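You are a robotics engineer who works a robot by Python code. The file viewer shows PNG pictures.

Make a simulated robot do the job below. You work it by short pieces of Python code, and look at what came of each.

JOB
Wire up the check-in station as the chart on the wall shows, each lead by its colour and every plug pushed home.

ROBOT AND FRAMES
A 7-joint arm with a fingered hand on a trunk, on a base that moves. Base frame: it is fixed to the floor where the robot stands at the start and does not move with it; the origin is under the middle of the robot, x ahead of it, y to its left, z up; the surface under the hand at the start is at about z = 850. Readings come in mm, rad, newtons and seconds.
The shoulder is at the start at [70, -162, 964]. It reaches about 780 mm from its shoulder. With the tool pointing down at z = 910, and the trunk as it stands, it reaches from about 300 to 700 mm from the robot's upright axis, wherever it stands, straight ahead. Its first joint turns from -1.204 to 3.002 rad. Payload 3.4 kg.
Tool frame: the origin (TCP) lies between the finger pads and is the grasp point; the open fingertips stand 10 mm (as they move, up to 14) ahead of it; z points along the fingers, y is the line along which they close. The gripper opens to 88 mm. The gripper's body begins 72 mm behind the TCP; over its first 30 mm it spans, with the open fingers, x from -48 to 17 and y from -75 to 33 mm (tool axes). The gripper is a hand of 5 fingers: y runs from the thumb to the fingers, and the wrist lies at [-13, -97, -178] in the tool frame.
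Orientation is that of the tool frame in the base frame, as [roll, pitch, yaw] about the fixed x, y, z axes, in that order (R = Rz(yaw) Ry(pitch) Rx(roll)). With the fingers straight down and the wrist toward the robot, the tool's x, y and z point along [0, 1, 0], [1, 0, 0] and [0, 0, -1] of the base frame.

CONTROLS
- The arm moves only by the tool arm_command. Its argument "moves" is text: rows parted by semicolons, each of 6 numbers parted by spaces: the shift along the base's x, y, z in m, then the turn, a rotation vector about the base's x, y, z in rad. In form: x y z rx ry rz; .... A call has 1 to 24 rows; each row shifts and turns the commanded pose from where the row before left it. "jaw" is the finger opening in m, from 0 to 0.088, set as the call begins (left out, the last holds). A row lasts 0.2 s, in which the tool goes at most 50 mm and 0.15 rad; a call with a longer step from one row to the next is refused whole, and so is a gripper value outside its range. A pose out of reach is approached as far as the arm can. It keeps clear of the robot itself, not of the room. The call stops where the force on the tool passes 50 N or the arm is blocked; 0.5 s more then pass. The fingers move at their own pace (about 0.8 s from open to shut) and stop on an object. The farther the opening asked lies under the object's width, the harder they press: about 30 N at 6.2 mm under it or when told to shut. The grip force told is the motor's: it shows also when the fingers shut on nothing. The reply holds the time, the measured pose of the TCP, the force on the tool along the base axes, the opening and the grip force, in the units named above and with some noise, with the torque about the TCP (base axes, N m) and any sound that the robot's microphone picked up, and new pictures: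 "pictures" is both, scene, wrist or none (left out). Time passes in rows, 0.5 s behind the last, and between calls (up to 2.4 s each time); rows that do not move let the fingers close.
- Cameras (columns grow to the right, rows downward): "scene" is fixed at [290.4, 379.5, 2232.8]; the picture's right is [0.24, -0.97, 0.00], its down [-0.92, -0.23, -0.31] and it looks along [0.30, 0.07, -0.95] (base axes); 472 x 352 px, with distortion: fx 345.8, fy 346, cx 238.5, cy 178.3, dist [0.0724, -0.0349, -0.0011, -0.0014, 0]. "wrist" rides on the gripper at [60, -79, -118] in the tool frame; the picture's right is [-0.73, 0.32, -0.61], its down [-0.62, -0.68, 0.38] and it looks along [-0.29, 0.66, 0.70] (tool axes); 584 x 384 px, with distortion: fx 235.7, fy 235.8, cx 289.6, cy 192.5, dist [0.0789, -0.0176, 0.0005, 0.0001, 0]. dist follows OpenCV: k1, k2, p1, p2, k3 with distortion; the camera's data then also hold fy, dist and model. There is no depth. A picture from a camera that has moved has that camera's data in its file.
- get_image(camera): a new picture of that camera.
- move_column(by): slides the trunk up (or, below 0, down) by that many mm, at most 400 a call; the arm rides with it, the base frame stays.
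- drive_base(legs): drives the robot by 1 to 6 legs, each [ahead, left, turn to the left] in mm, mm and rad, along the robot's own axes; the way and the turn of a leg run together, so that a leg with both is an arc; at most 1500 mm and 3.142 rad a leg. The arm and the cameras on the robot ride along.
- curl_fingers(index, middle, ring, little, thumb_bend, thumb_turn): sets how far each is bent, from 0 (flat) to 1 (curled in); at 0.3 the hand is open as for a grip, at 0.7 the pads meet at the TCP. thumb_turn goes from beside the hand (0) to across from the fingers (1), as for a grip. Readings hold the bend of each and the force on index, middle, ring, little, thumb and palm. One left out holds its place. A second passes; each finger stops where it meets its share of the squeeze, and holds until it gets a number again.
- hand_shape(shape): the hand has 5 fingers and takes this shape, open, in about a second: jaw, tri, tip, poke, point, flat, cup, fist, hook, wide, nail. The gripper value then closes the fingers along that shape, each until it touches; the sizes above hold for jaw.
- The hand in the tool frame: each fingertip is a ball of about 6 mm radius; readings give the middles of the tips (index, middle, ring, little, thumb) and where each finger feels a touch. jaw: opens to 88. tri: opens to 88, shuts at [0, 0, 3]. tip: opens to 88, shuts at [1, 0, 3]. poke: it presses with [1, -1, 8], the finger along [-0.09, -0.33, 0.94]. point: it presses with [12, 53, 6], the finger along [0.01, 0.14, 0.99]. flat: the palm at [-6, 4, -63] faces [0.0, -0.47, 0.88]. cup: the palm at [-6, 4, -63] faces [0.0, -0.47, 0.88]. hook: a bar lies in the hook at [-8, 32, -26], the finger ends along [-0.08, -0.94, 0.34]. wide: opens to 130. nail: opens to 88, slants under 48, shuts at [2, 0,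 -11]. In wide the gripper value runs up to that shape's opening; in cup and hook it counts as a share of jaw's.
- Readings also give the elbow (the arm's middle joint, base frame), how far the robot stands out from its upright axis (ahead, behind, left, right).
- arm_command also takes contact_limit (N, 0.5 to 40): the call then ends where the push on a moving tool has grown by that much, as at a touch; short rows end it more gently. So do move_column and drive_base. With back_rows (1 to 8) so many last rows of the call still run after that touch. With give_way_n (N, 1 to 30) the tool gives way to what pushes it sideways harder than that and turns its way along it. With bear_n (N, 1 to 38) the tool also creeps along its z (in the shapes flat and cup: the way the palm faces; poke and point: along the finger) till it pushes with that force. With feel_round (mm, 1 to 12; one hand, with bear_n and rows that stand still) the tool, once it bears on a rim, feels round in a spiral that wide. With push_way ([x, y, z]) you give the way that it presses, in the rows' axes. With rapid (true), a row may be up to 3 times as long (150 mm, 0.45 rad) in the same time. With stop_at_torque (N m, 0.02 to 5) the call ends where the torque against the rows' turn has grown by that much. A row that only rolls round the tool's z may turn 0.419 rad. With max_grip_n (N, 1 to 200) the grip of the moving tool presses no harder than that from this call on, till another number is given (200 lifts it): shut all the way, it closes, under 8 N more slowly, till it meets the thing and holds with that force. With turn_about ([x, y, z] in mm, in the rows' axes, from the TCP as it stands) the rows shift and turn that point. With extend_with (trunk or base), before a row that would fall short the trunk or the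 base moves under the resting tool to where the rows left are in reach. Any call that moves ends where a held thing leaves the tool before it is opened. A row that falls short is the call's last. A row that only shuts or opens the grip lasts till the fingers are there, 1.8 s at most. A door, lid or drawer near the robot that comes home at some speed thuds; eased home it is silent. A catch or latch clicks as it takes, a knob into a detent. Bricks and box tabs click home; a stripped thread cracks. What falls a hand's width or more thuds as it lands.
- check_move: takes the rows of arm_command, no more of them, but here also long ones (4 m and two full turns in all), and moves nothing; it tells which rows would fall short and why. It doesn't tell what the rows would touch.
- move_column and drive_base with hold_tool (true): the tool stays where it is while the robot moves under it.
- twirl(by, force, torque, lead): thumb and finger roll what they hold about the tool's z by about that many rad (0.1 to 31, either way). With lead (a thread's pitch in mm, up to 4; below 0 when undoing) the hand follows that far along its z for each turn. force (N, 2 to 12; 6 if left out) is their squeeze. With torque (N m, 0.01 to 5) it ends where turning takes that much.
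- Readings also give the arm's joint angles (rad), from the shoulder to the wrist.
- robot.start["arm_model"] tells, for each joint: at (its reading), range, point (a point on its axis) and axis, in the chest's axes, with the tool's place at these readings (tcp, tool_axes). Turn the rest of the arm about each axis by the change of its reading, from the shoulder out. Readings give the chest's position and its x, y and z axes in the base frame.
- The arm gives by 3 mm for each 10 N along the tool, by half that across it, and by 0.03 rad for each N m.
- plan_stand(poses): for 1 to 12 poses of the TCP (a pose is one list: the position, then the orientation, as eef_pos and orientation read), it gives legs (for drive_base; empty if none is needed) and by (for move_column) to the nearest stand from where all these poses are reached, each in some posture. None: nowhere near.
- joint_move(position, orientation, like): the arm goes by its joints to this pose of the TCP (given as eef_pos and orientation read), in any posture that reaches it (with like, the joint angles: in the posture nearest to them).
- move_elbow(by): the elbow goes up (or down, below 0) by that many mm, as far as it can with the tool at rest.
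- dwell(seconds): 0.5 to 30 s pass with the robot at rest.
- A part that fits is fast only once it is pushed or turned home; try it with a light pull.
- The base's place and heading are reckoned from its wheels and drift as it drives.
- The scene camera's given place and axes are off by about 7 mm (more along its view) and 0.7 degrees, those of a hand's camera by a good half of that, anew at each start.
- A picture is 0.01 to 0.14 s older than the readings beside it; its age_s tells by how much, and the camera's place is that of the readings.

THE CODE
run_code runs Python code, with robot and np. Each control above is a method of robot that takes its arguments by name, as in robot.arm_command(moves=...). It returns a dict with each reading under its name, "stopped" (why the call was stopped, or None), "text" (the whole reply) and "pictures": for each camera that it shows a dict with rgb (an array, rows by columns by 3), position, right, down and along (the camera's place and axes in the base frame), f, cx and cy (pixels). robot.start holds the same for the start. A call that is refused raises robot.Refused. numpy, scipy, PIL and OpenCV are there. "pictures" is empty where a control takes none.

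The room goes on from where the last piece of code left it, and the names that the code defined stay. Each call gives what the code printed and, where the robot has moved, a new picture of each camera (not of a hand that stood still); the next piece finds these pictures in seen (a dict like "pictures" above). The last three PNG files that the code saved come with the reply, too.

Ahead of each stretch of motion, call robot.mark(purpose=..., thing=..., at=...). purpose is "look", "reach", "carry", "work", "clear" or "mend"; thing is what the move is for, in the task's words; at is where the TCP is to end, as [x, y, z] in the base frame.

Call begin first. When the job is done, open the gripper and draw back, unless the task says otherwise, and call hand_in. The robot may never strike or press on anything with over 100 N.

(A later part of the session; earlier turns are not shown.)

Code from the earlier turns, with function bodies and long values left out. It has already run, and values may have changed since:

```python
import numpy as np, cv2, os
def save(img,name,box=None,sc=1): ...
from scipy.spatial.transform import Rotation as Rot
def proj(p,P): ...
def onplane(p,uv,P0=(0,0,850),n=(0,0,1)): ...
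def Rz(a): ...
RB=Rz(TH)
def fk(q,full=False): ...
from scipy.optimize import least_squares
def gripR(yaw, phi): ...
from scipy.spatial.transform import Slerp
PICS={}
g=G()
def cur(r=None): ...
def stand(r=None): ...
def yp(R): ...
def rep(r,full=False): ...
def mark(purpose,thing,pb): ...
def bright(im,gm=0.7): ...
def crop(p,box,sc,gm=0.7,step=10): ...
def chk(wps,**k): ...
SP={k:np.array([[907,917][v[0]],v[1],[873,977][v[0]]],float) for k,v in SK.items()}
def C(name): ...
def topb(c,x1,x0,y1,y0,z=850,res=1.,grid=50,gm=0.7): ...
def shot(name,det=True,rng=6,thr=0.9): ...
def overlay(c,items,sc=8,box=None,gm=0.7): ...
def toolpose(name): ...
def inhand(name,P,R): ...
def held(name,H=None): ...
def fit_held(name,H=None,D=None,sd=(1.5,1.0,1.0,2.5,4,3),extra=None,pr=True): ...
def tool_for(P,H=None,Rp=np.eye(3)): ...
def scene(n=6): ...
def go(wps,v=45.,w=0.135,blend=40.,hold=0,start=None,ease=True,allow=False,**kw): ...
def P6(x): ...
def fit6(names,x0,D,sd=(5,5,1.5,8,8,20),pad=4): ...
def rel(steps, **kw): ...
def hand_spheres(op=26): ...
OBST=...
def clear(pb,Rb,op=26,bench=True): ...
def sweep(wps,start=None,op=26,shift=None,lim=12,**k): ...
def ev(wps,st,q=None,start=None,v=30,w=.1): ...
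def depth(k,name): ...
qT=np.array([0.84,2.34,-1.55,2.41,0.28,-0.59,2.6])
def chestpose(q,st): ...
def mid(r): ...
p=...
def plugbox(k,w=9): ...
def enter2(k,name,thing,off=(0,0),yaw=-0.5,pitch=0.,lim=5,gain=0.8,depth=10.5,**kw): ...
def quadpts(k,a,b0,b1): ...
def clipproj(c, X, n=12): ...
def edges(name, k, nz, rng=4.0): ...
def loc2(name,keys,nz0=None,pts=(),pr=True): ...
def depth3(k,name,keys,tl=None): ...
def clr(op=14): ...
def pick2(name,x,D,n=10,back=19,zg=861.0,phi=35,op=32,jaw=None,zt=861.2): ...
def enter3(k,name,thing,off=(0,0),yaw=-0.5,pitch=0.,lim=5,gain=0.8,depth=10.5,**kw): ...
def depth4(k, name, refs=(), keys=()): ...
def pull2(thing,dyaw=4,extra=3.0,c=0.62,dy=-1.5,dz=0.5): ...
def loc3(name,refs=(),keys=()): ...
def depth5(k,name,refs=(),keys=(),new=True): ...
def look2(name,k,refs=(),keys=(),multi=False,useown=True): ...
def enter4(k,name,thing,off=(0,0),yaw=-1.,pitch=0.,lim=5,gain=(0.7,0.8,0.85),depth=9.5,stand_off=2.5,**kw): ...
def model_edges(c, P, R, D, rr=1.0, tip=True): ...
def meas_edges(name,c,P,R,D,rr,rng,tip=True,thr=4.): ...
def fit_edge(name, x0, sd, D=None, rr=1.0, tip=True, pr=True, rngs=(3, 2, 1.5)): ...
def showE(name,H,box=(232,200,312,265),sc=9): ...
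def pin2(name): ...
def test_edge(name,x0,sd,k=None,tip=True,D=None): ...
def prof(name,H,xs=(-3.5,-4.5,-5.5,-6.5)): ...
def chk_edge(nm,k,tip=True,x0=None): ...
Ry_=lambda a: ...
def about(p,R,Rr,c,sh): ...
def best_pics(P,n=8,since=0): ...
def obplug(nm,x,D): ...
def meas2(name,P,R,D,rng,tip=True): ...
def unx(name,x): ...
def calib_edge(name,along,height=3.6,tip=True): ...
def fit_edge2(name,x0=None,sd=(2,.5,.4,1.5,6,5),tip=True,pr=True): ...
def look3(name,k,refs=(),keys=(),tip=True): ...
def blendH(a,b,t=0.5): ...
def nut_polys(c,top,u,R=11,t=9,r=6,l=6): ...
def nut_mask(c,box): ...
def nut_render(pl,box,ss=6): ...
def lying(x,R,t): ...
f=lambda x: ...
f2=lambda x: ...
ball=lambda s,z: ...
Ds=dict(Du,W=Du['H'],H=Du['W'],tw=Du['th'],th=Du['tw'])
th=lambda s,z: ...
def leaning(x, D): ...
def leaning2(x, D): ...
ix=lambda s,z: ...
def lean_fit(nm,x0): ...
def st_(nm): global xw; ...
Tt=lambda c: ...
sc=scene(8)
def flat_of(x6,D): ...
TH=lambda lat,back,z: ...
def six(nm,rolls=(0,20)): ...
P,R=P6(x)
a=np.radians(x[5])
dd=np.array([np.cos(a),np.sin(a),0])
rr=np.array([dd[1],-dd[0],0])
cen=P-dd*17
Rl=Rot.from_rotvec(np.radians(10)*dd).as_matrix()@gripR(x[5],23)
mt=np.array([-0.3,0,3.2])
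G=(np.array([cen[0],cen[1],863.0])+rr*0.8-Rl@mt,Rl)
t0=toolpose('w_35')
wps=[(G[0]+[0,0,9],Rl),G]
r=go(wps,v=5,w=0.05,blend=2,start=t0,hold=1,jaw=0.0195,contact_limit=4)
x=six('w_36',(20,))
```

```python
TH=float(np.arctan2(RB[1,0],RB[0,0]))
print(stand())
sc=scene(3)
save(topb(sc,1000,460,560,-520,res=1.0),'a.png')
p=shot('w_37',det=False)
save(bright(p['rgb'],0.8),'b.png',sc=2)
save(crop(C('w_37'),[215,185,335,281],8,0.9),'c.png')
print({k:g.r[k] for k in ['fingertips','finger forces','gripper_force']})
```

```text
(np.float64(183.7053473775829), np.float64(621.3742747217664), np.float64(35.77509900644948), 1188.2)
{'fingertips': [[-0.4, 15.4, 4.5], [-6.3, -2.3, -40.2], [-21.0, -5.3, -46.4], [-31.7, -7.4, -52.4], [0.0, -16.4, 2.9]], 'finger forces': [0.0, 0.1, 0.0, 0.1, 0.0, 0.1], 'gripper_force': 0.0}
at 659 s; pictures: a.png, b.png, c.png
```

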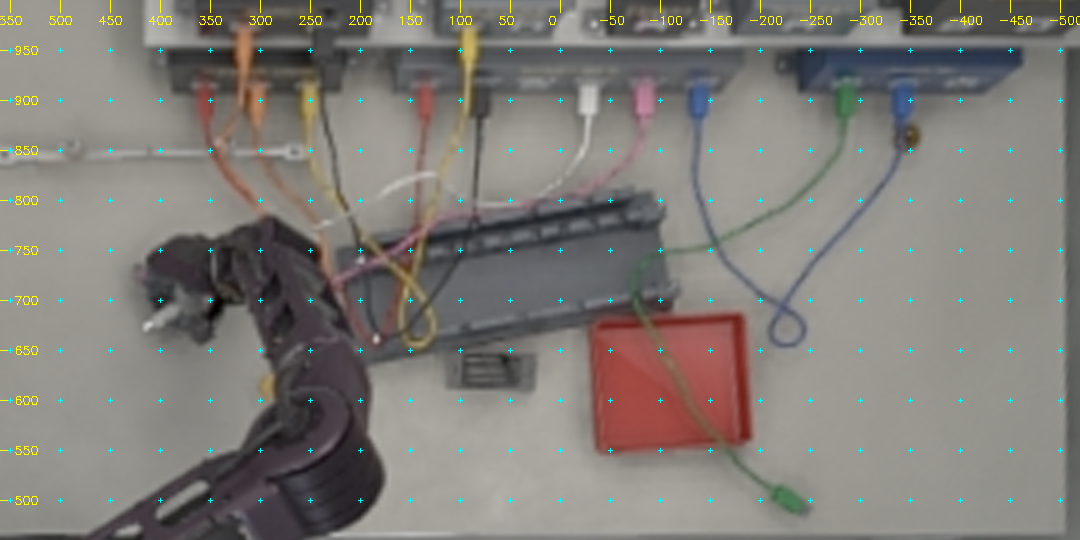

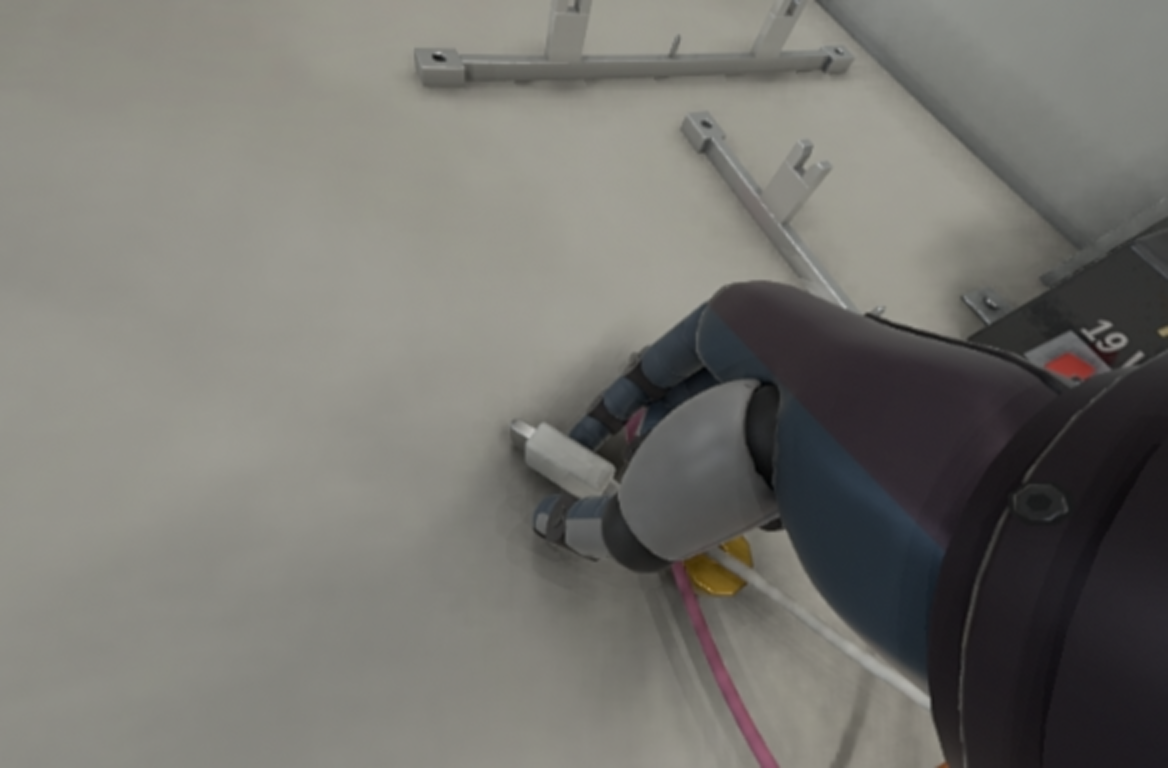

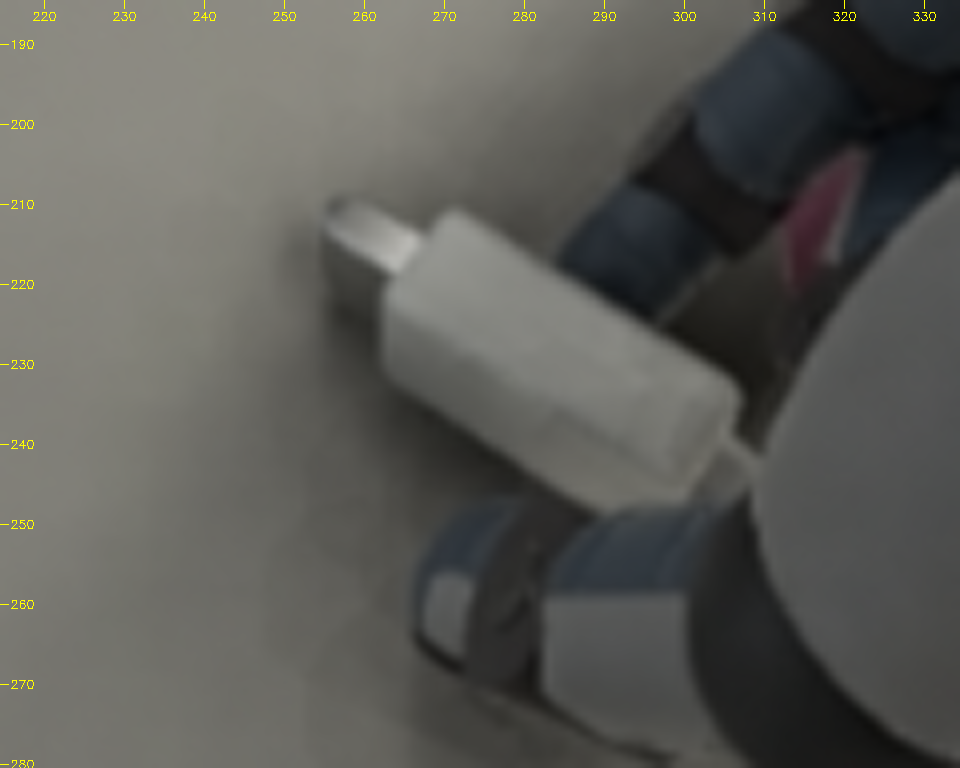

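```python
print([k for k in PICS.keys()][-90:])
```

```text
['y4', 'y5', 'y6', 'y7', 'y8', 'y9', 'y10', 'y11', 'y12', 'y13', 'y14', 'y15', 'y16', 'y17', 'y18', 'y19', 'y20', 'y21', 'y22', 'y23', 'k8', 'k9', 'k10', 'k10_g', 'k11', 'k12', 'k13', 'k14', 'k15', 'k16', 'k17', 'k18', 'k19', 'k20', 'k21', 'k22', 'w_1', 'w_2', 'w_2_g', 'w_3', 'w_4', 'w_5', 'w_6', 'w_7', 'w_8', 'w_9', 'w_10', 'p_0', 'p_1', 'p_2', 'p_3', 'p_3g', 'p_4', 'p_5', 'p_6', 'p_7', 'p_8', 'p_9', 'p_10', 'p_11', 'n_0', 'n_1', 'n_2', 'n_3', 'w_11', 'w_12', 'w_13', 'w_14', 'w_15', 'w_16', 'w_17', 'w_18', 'w_19', 'w_20', 'w_21', 'w_22', 'w_23', 'w_24', 'w_25', 'w_26', 'w_27', 'w_28', 'w_30', 'w_31', 'w_32', 'w_33', 'w_34', 'w_35', 'w_36', 'w_37']
at 659 s; pictures: none, as the robot has not moved
```

```python
def tile(names,box,sc=5,gm=0.9,nc=3):
    ims=[]
    for n in names:
        im=crop(C(n),box,sc,gm); cv2.putText(im,n,(60,50),0,0.8,(0,255,0),2); ims.append(im)
    while len(ims)%nc: ims.append(ims[0]*0)
    return np.vstack([np.hstack(ims[i:i+nc]) for i in range(0,len(ims),nc)])
save(tile(['w_2','w_2_g','p_3','p_3g','w_11','w_12','w_13','w_20','w_28'],[220,180,320,270],sc=5),'a.png')
save(tile(['w_30','w_31','w_32','w_33','w_34','w_35','w_8','p_9','w_5'],[220,180,320,270],sc=5),'b.png')
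```

```text
at 659 s; pictures: a.png, b.png
```

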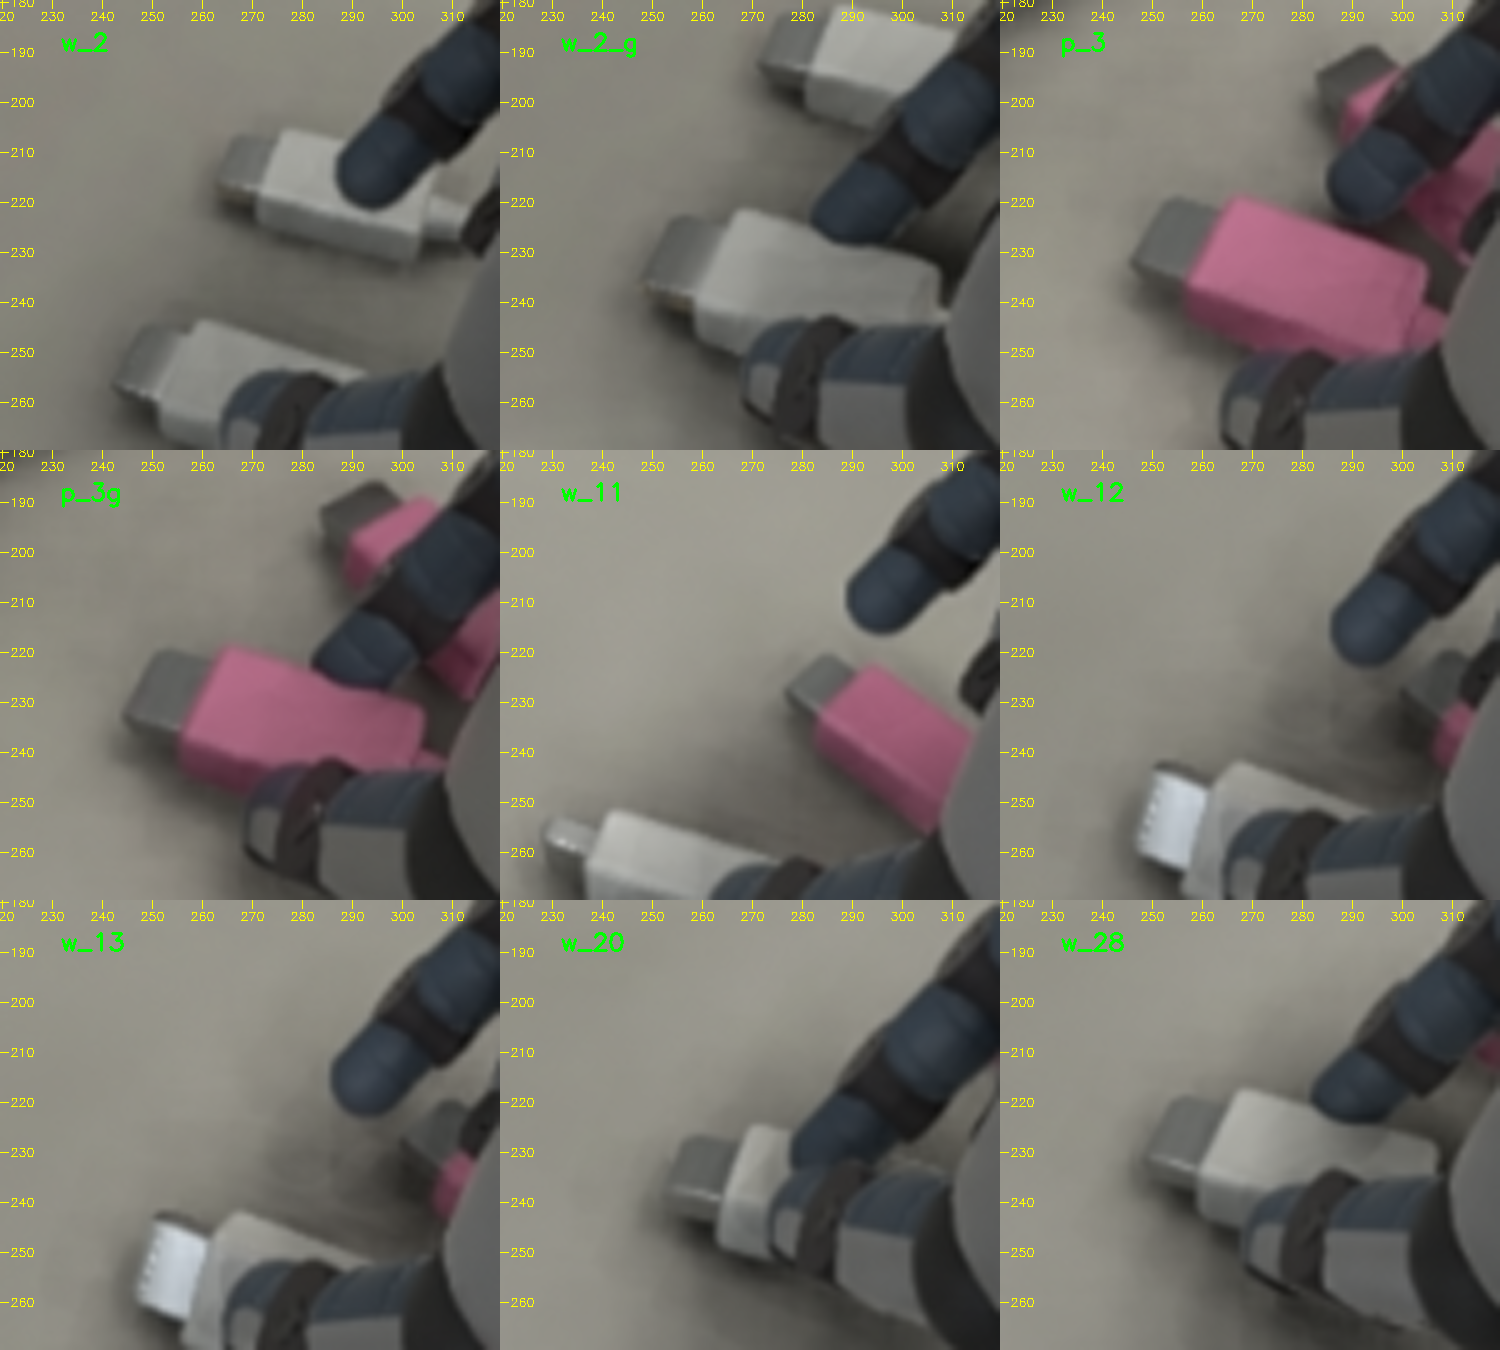

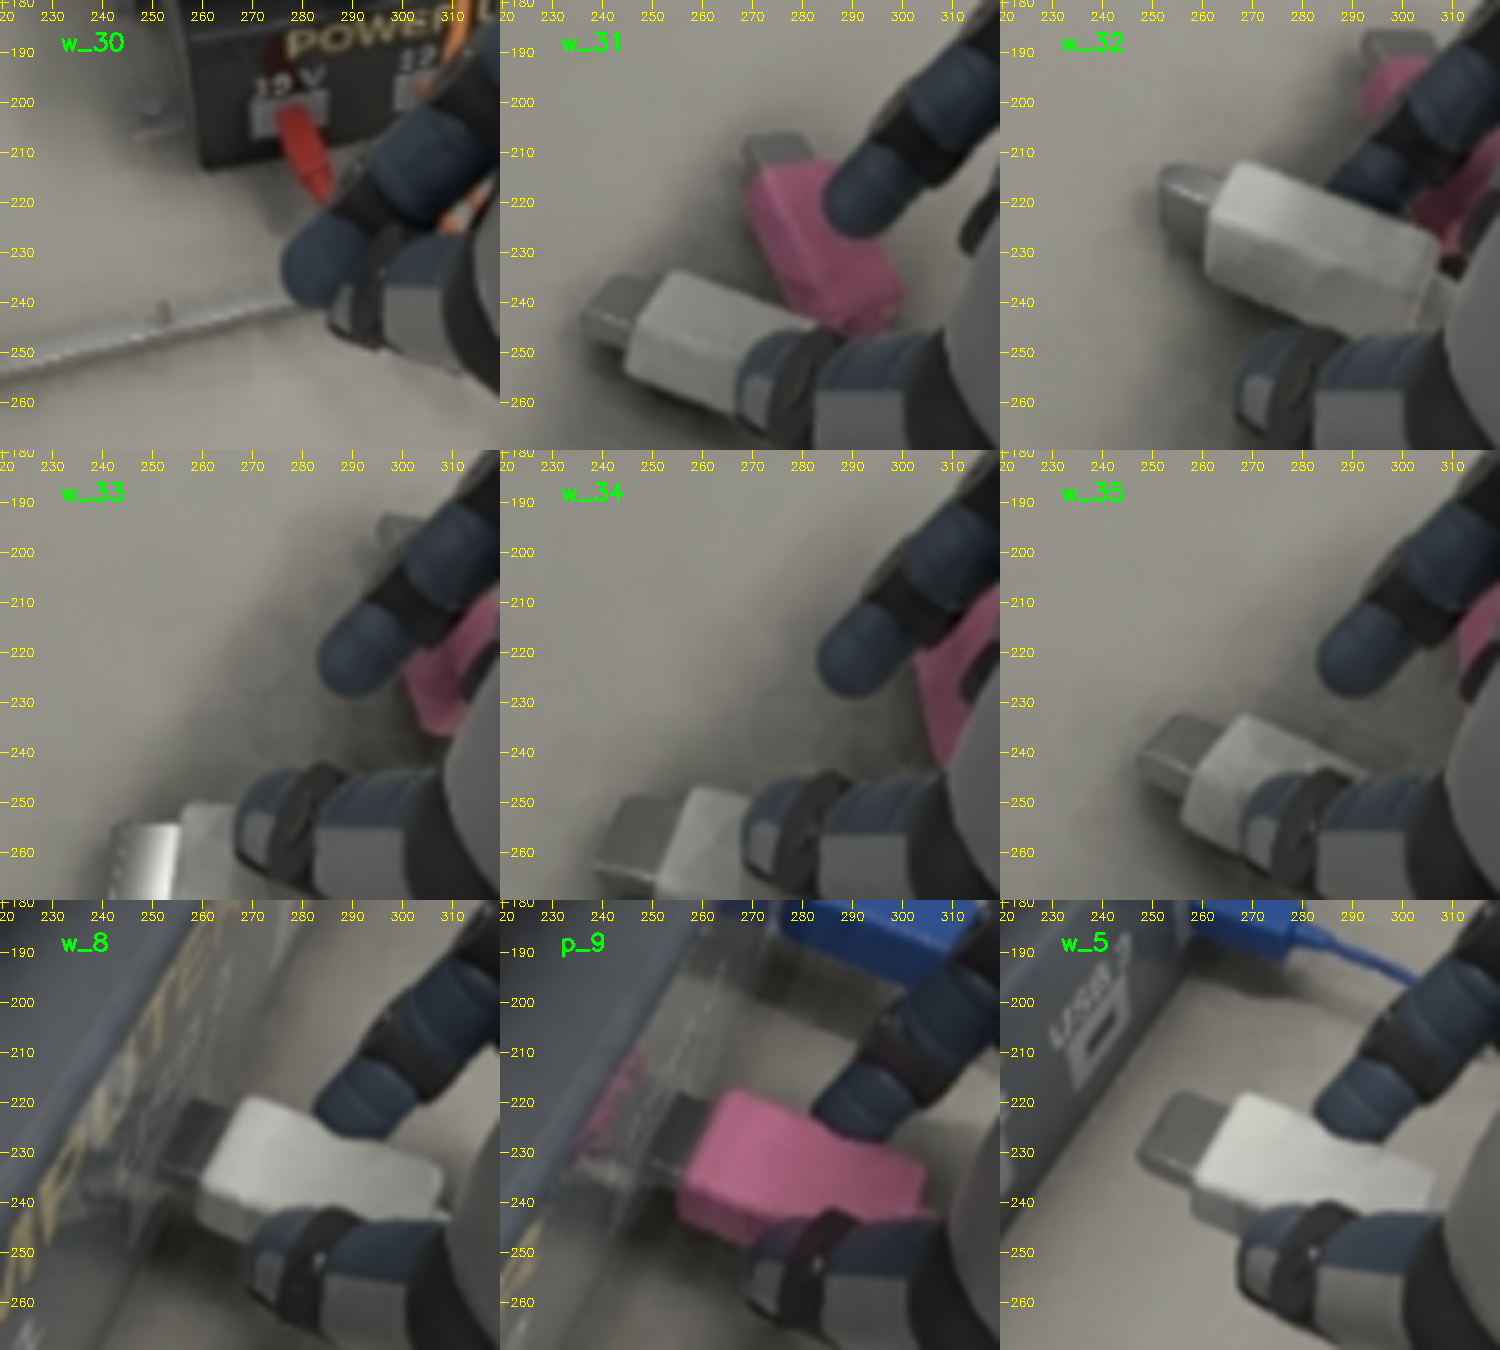

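```python
Rx=lambda a:Rot.from_rotvec([a,0,0]).as_matrix()
def keyR(yaw,f,roll=90): return Rz(np.radians(yaw))@Rx(np.radians(roll))@gripR(0,f)
k='prUSB'
for f in (22,28,35,42):
    T=(SP[k]+[-18,-2,0],keyR(0,f)); cl=clear(T[0],T[1],10); print(f,sorted([(round(float(v[0])),a,int(v[1])) for a,v in cl.items()])[:6])
print(hand_spheres(10).round(0))
print(fk(g.r['joint angles'],True)[2].round(0))
```

```text
22 [(-2, 'rwall', 26), (4, 'shelf', 2), (10, 'printer', 0), (23, 'switch', 6), (54, 'p_LAN2', 6), (71, 'nut1', 6)]
28 [(5, 'shelf', 1), (8, 'rwall', 26), (10, 'printer', 0), (24, 'switch', 6), (53, 'p_LAN2', 6), (71, 'nut1', 6)]
35 [(6, 'shelf', 0), (10, 'printer', 0), (20, 'rwall', 26), (25, 'switch', 6), (53, 'p_LAN2', 6), (70, 'nut1', 6)]
42 [(6, 'shelf', 0), (9, 'printer', 0), (26, 'switch', 6), (35, 'rwall', 26), (52, 'p_LAN2', 6), (70, 'nut1', 6)]
[[   0.   11.    3.    6.]
 [   2.   14.  -10.    7.]
 [   4.   25.  -27.    8.]
 [   7.   24.  -46.    9.]
 [   9.   17.  -64.   11.]
 [  -8.    6.  -20.    7.]
 [  -8.   30.  -22.    8.]
 [  -8.   18.  -64.   10.]
 [ -22.    3.  -26.    7.]
 [ -23.   26.  -26.    8.]
 [ -24.   16.  -66.   10.]
 [ -34.    1.  -34.    7.]
 [ -37.   20.  -36.    8.]
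 [ -38.   17.  -53.    8.]
 [ -39.   14.  -68.   10.]
 [ -31.   -7.  -52.    6.]
 [  -0.  -11.    2.    7.]
 [  -1.  -15.  -12.    8.]
 [  -1.  -28.  -39.   12.]
 [  -3.  -28.  -65.   15.]
 [  -5.  -25.  -85.   18.]
 [ -33.   -5.  -85.   15.]
 [ -33.  -30. -100.   18.]
 [   0.   -5.  -85.   17.]
 [ -13.  -55. -122.   35.]
 [ -13.  -76. -150.   40.]
 [ -13.  -97. -178.   50.]
 [  63.  -87. -126.   20.]
 [  35.  -82. -132.   10.]]
[[  69.  -94.    0.]
 [  69. -161.    0.]
 [  55. -251.   14.]
 [  41. -469.   27.]
 [  92. -517.  -26.]
 [ 213. -563. -148.]
 [ 236. -543. -193.]]
at 659 s; pictures: none, as the robot has not moved
```

```python
def keysearch(k,f,xs,ys,hds,czs,q0=qT,top=8):
    res=[]
    T=(SP[k]+[-18,-2,0],keyR(-3,f)); P=(T[0]+[-20,0,0],keyR(0,f)); Hh=(T[0]+[-70,10,50],keyR(0,f))
    for x in xs:
      for y in ys:
        for hd in hds:
          for cz in czs:
            st=(x,y,hd,cz); s=chestpose(q0,st)
            m=Slerp([0,1],Rot.from_matrix([s[1],Hh[1]]))(0.5).as_matrix()
            wps=[((s[0]+Hh[0])/2,m),Hh,P,T]; o=ev(wps,st,q=q0,start=s)
            if len(o)==4 and max(a[0] for a in o)<3:
                Z=Rz(np.radians(hd)); el=np.array([fk(a[3],True)[2][3] for a in o])@Z.T+[x,y,cz]
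                res.append((round(float(min(min(a[1] for a in o[1:]),min(a[2] for a in o)-0.5)),2),st,o[-1][3].round(2),el[-1].round(),int(el[:,1].min()),s[0].round(),round(yp(s[1])[0])))
    res.sort(key=lambda a:-a[0]); print(len(res))
    for r_ in [a for a in res if a[4]>-470][:top]: print(r_)
    return res
import time; t0=time.time()
res=keysearch('prUSB',38,[183],[-260,-200,-140,-80],[10,25,40,55],[1190,1270,1350])
print(time.time()-t0)
```

```text
14
2.567786931991577
at 659 s; pictures: none, as the robot has not moved
```

```python
c=C('w_37')
# corners picked by eye: top front-left, top front-right, top rear-right, bottom front-left
uv=np.array([[262.5,221.0],[271.5,210.8],[307,232.5],[262.5,231.5],[300,244.5]])
L=Ds['L']; X=np.array([[0,4.5,8],[0,-4.5,8],[-L,-4.5,8],[0,4.5,-8],[-L,4.5,8]])
def f(x):
    P,R=P6(x); low=(np.array([[a,b,-8] for a in(0,-L) for b in(4.5,-4.5)])@R.T+P)[:,2].min()
    return np.r_[(proj(c,X@R.T+P)-uv).ravel(),(low-g.zb)*2]
s=least_squares(f,[674,408,858.6,0,0,122]); print(s.x.round(1),s.fun.round(1))
xs6,e=fit6(['w_37'],s.x,Ds,sd=(2,2,.5,5,4,5)); print(xs6.round(1),e)
save(np.hstack([overlay(c,[P6(s.x)+(Ds,)],sc=9,box=[240,195,320,265]),overlay(c,[P6(xs6)+(Ds,)],sc=9,box=[240,195,320,265])]),'a.png')
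p_,R_=toolpose('w_37'); P,R=P6(xs6)
for i in (0,1,2,3,4): print(i,(R.T@(p_+R_@np.array(g.r['fingertips'][i])-P)).round(1),(p_+R_@np.array(g.r['fingertips'][i])).round(1))
poly=onplane(c,np.array([[359.,282.]]),864); print('nut',poly)
```

```text
[675.4 406.5 859.    1.4  10.9 121.5] [-0.1 -0.6 -1.1  0.   0.5  0.8  0.4 -0.   0.3 -0.3 -0.1]
[6.757e+02 4.062e+02 8.589e+02 6.000e-01 1.740e+01 1.187e+02] 0.6287655905098958
0 [-11.3 -13.1  -3.5] [692.8 402.1 858.8]
1 [-47.4  -8.4  28.5] [700.9 378.2 900.1]
2 [-63.   -9.7  24.1] [709.8 364.6 900.6]
3 [-75.2 -11.1  22. ] [716.9 354.5 902.3]
4 [-21.3  16.8   0.6] [670.5 380.5 866. ]
nut [[714.56939038 346.80391905 864.        ]]
at 659 s; pictures: a.png
```

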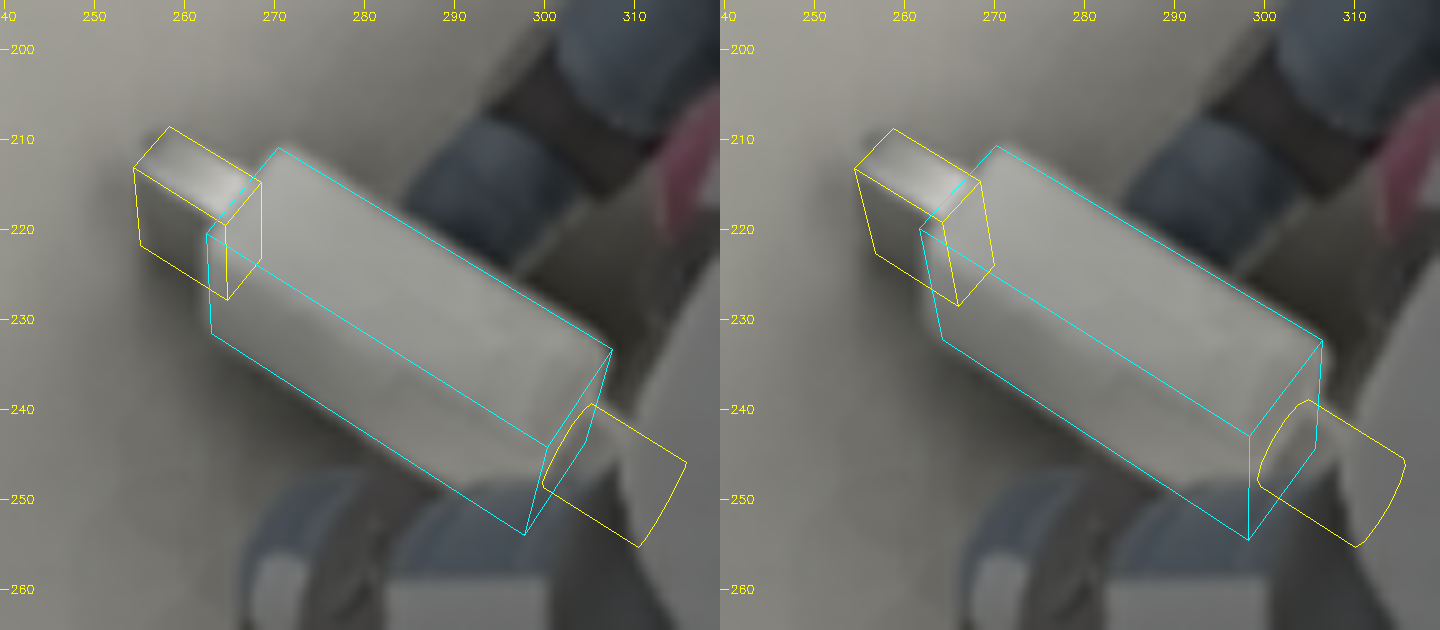

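```python
xs6=np.array([675.5,406.4,858.9,0,13,120.5]); P,R=P6(xs6)
Rg=gripR(120.5,30); pt=P+R@np.array([-19,0,0.3]); G=(pt-Rg@np.array([0,-0.3,3.0]),Rg); print(G[0].round(1),pt.round(1))
t0=toolpose('w_37'); sweep([G],op=17,start=t0)
mark('reach','white lead: plug for PRINTER USB',G[0])
go([G],v=6,w=0.07,start=t0,hold=1)
r=rep(robot.arm_command(moves='0 0 0 0 0 0',jaw=0.0,max_grip_n=22)); print(r['finger forces'],r['fingertips'],r.get('touch'))
shot('w_38',det=False); save(crop(C('w_38'),[215,185,335,281],8,0.9),'a.png')
```

```text
[685.9 389.4 866.1] [684.9 390.5 863.5]
   clearance: {'nut2': (3, 8, [686.0, 389.0, 866.0])}
t 660.4 tcp [683.7 389.7 866.1] yaw/tilt/roll [120.5, 29.7, 0.3] F [ 1.  -0.1 -0.3] w 17.2 gf 0.0 q [ 1.    1.84 -1.9   1.54  0.04  0.62  1.84] stop: None
     joints allow a turn about the tool's z of: [1.571, -0.698]
     stops so far: 1, the hardest at 54 N
t 661.8 tcp [684.  389.6 865.8] yaw/tilt/roll [120.5, 29.7, 0.3] F [ 0.   0.1 -0.5] w 4.0 gf 22.2 q [ 1.    1.83 -1.9   1.54  0.04  0.62  1.85] stop: None
     mean force: [0.16, -0.18, 0.05]
     touch: [[1.1, 4.9, 2.3], -, -, -, [-1.4, -6.0, 2.3]]
     joints allow a turn about the tool's z of: [1.571, -0.698]
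     stops so far: 1, the hardest at 54 N
[21.5, 0.1, 0.1, 0.0, 21.6, 0.0] [[0.5, 7.9, 2.6], [-6.6, -3.5, -44.9], [-21.4, -6.8, -51.1], [-30.0, -6.1, -56.2], [-1.3, -9.1, 1.8]] [[1.1, 4.9, 2.3], None, None, None, [-1.4, -6.0, 2.3]]
at 662 s; pictures: scene, wrist, a.png
```

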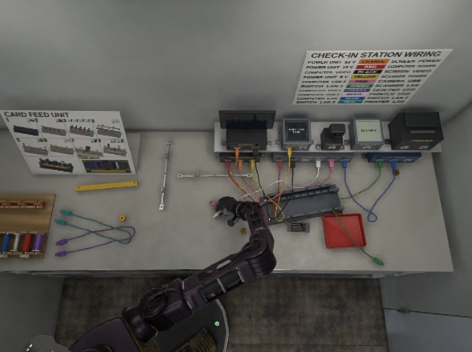

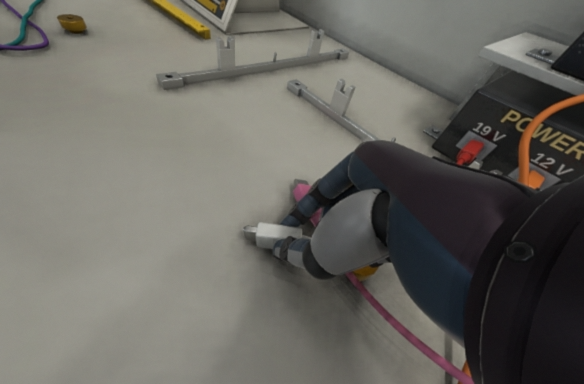

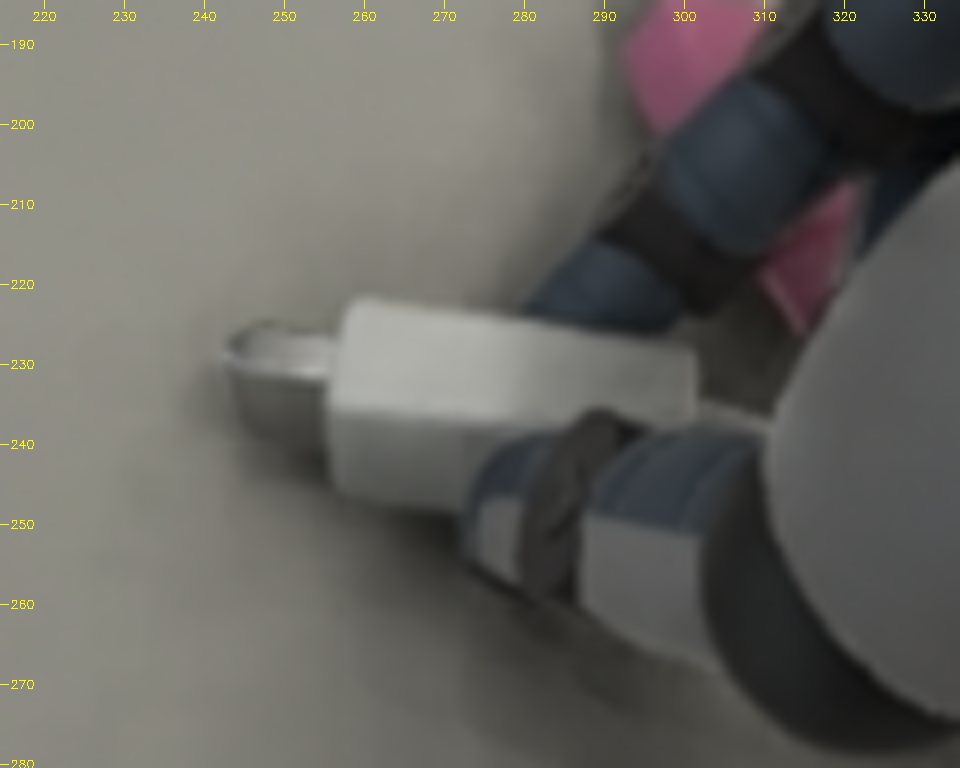

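```python
c=C('w_38')
uv=np.array([[255.5,235.3],[258.8,221.7],[301.5,228.3],[256,246.3]])
X=np.array([[0,4.5,8],[0,-4.5,8],[-L,-4.5,8],[0,4.5,-8]])
pp=pin2('w_38')
def f(x):
    P,R=P6(x); return np.r_[(proj(c,X@R.T+P)-uv).ravel(),(R.T@(pp-P))[1]*2,(x[3])/5]
s=least_squares(f,[674,406,858.6,0,10,130]); print(s.x.round(1),s.fun.round(1))
xs6,e=fit6(['w_38'],s.x,Ds,sd=(1,1,1,4,4,4)); print(xs6.round(1).tolist(),e)
for x in (s.x,xs6):
    P,R=P6(x); print('pinch in plug',(R.T@(pp-P)).round(1))
save(np.hstack([overlay(c,[P6(s.x)+(Ds,)],sc=9,box=[235,205,315,275]),overlay(c,[P6(xs6)+(Ds,)],sc=9,box=[235,205,315,275])]),'a.png')
```

```text
[670.1 403.6 859.4  -1.4   4.2 133.8] [ 0.1 -0.7 -0.6  0.8  0.6  0.1 -0.  -0.1  0.1 -0.3]
[670.5, 404.4, 859.0, -5.7, 7.0, 133.4] 0.7912374020364988
pinch in plug [-19.4   0.    2.9]
pinch in plug [-19.8   0.6   2.4]
at 662 s; pictures: a.png
```

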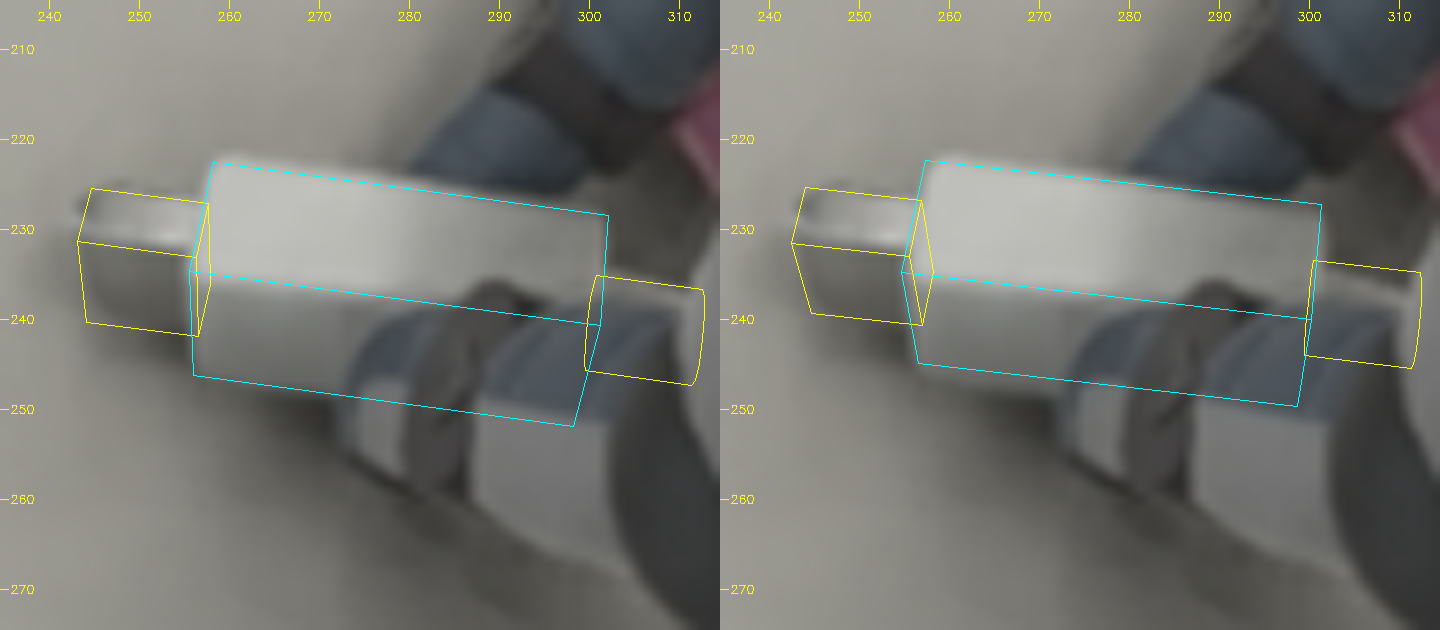

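```python
p_,R_=cur()
mark('carry','white lead: plug for PRINTER USB',p_+[0,-5,30])
r=rel([(0,0,0),(0,0,3),(0,-1,6),(0,-2,9),(0,-2,9),(0,0,3),(0,0,0)],jaw=0.0,max_grip_n=14); print(r.get('touch'))
shot('w_39',det=False); save(crop(C('w_39'),[215,185,335,281],8,0.9),'a.png')
```

```text
t 663.3 tcp [683.3 385.5 895.9] yaw/tilt/roll [120.5, 29.6, 0.3] F [-0.3  0.4 -0.2] w 4.6 gf 14.2 q [ 1.    1.91 -1.82  1.58 -0.09  0.65  1.98] stop: None
     touch: [[0.0, 5.2, 2.5], -, -, -, [0.8, -5.3, 1.8]]
     joints allow a turn about the tool's z of: [1.571, -0.698]
     stops so far: 1, the hardest at 54 N
    [14.5, 0.1, 0.0, 0.0, 14.5, 0.1] [0.5, 7.9, 2.6] [0.3, -10.2, 2.3]
[[0.0, 5.2, 2.5], None, None, None, [0.8, -5.3, 1.8]]
at 663 s; pictures: scene, wrist, a.png
```

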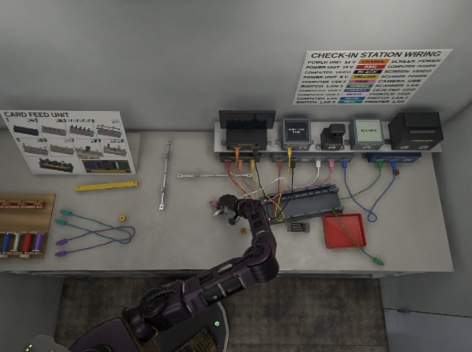

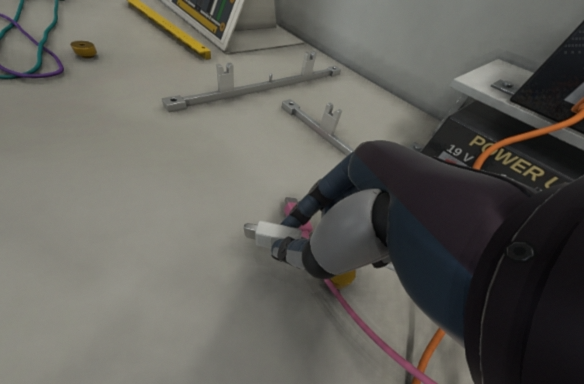

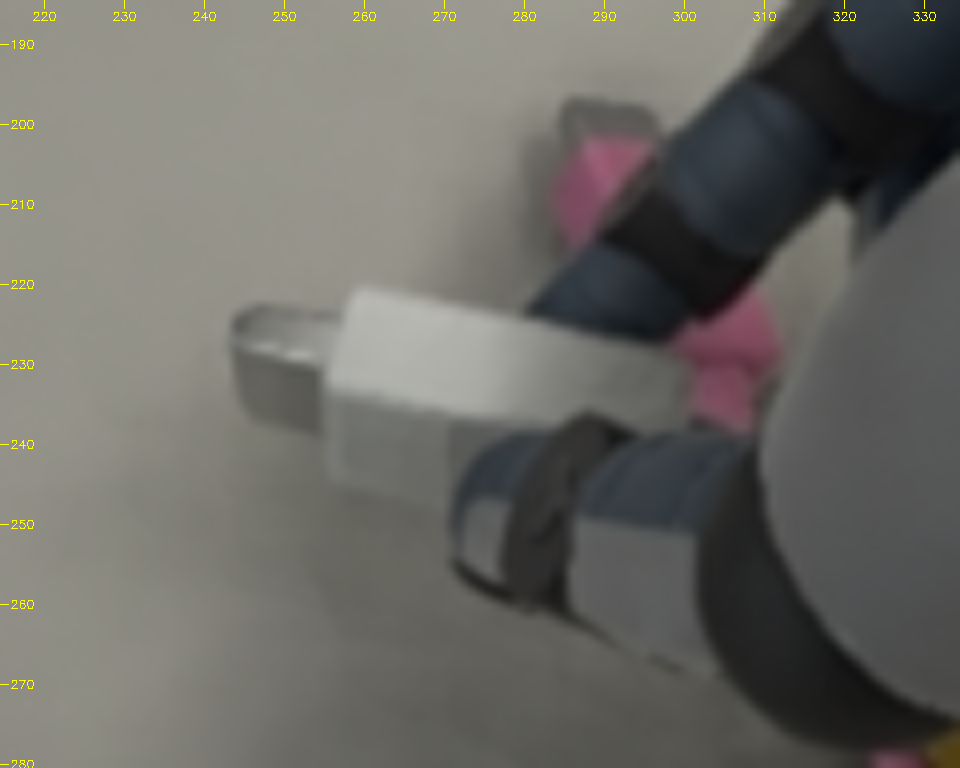

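```python
def fit_on(name,H,D=None,sd=(1.5,.6,1.5,4,8,5),pr=True):
    H=fit_held(name,H,D=D or Ds,sd=sd,pr=False); m,t=mid(PICS[name]['r'])
    if pr: print('   ',name,'pinch in plug',(H[1].T@(m-H[0])).round(1),'rpy35',Rot.from_matrix(gripR(0,35)@H[1]).as_euler('xyz',degrees=True).round(1))
    return H
g.D=Ds; H38=inhand('w_38',*P6(s.x)); H39=fit_on('w_39',H38); H39=fit_on('w_39',H39)
save(overlay(C('w_39'),[held('w_39',H39)+(Ds,)],sc=9,box=[235,205,315,275]),'a.png')
Q90=Rx(np.pi/2)
def Tsock(k,gap,H,Q=Q90): return tool_for(SP[k]-[8.6+gap,0,0],H,Q)
T=Tsock('prUSB',-8.6,H39); print(T[0].round(1),T[1].round(2),'wrist',(T[0]+T[1]@[-13,-97,-178]).round())
print(sorted([(round(float(v[0])),a,int(v[1])) for a,v in clear(T[0],T[1],9).items()])[:5])
s0=stand(); print(s0)
out=[]
for yA in (400,430):
 for aA in (40,70):
  A=(np.array([750,yA,1090.]),gripR(aA,30)); oA=ev([(np.array([700,385,960.]),gripR(110,30)),A],s0,start=cur())
  if oA[-1][0]>3: print('A fail',yA,aA); continue
  for y in (-110,-140,-170):
   for hd in (18,25,31,36):
    for dz in (0,50,100):
      st=(183,y,hd,s0[3]+dz); S=chestpose(oA[-1][3],st)
      Hh=(T[0]+[-80,10,60],T[1]); o=ev([Hh,(T[0]+[-20,0,0],T[1]),T],st,q=oA[-1][3],start=S)
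      if len(o)==3 and max(a[0] for a in o)<3:
        el=np.array([fk(q,True)[2][3] for q in [oA[-1][3]]+[a[3] for a in o]])@Rz(np.radians(hd)).T+[183,y,st[3]]
        out.append((round(float(min(min(a[1] for a in o),min(a[2] for a in o)-0.5)),2),yA,aA,(y,hd,dz),o[-1][3].round(2),el[:,1].round(),S[0].round()))
out.sort(key=lambda a:-a[0])
for a in [a for a in out if a[5].min()>-475][:14]: print(a)
```

```text
w_39 pinch in plug [-19.6  -0.8   1. ] rpy35 [-5.8 12.1  1.3]
    w_39 pinch in plug [-19.4  -0.9   0.4] rpy35 [-7.3 14.2 -0.2]
[ 899.6 -336.1  969.7] [[ 0.65  0.    0.76]
 [-0.75  0.13  0.65]
 [-0.09 -0.99  0.09]] wrist [ 756. -454. 1052.]
[(6, 'shelf', 0), (13, 'printer', 0), (27, 'switch', 2), (41, 'rwall', 26), (49, 'p_LAN2', 6)]
(np.float64(183.7053473775829), np.float64(621.3742747217664), np.float64(35.77509900644948), 1190.2)
at 663 s; pictures: a.png
```

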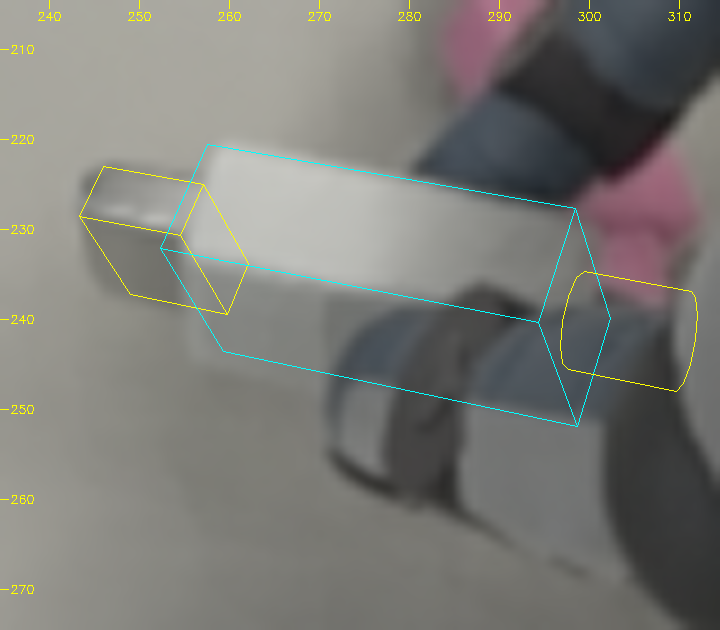

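```python
g.D=Ds
He=fit_edge('w_39',[-19.5,0,2.5,0,0,9],[2,.4,1.5,3,6,5]); 
He38=fit_edge('w_38',[-19.5,0,2.5,0,0,13],[2,.4,1.5,3,6,5]); im38=showE('w_38',He38,box=(235,205,315,275))
He=fit_edge('w_39',[-19.5,0,2.5,0,0,9],[2,.4,1.5,3,6,5]); save(np.hstack([im38,showE('w_39',He,box=(235,205,315,275))]),'a.png')
print(len(out)); 
for a in out[:10]: print(a)
T=Tsock('prUSB',-8.6,He); print(T[0].round(1),T[1].round(2),'wrist',(T[0]+T[1]@[-13,-97,-178]).round())
```

```text
edge w_39 45 [-19.3  -0.1   2.5   3.6  -0.1   7.1] +- [0.2 0.4 0.6 1.7 1.2 0.9] med 0.16 px
   edge w_38 46 [-19.6  -0.1   1.8   5.1   1.1  11.8] +- [0.1 0.4 0.6 1.4 1.1 1.1] med 0.20 px
   edge w_39 45 [-19.3  -0.1   2.5   3.6  -0.1   7.1] +- [0.2 0.4 0.6 1.7 1.2 0.9] med 0.16 px
21
(0.09, 430, 40, (-110, 18, 0), array([ 0.61,  1.  , -0.38,  1.04,  1.82, -0.89,  2.24]), array([-437., -519., -463., -445.]), array([ 664., -465., 1090.]))
(0.09, 430, 40, (-110, 18, 50), array([ 0.61,  0.93, -0.42,  0.9 ,  1.91, -0.85,  2.06]), array([-437., -512., -449., -429.]), array([ 664., -465., 1140.]))
(0.09, 430, 40, (-110, 18, 100), array([ 0.64,  0.81, -0.4 ,  0.65,  1.95, -0.88,  1.84]), array([-437., -499., -424., -400.]), array([ 664., -465., 1190.]))
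(0.09, 430, 40, (-110, 25, 0), array([ 0.82,  1.35, -1.13,  1.1 ,  2.63, -0.61,  1.91]), array([-414., -508., -476., -462.]), array([ 704., -404., 1090.]))
(0.09, 430, 40, (-140, 18, 50), array([ 0.55,  0.85, -0.27,  1.  ,  1.69, -0.86,  2.2 ]), array([-467., -525., -464., -447.]), array([ 664., -495., 1140.]))
(0.09, 430, 40, (-140, 18, 100), array([ 0.58,  0.77, -0.29,  0.8 ,  1.77, -0.84,  1.98]), array([-467., -515., -445., -424.]), array([ 664., -495., 1190.]))
(0.09, 430, 40, (-140, 25, 0), array([ 0.71,  1.32, -0.95,  1.19,  2.42, -0.54,  2.09]), array([-444., -534., -504., -490.]), array([ 704., -434., 1090.]))
(0.09, 430, 40, (-170, 18, 100), array([ 0.54,  0.73, -0.26,  0.9 ,  1.66, -0.8 ,  2.1 ]), array([-497., -530., -465., -447.]), array([ 664., -525., 1190.]))
(0.09, 430, 40, (-170, 25, 0), array([ 0.53,  1.24, -0.64,  1.27,  2.06, -0.56,  2.36]), array([-474., -560., -529., -514.]), array([ 704., -464., 1090.]))
(0.09, 430, 40, (-170, 25, 50), array([ 0.54,  1.17, -0.75,  1.15,  2.25, -0.51,  2.12]), array([-474., -555., -516., -500.]), array([ 704., -464., 1140.]))
[ 900.1 -338.7  971. ] [[ 0.81 -0.12  0.57]
 [-0.58 -0.06  0.81]
 [-0.06 -0.99 -0.12]] wrist [ 801. -470. 1090.]
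at 663 s; pictures: a.png
```

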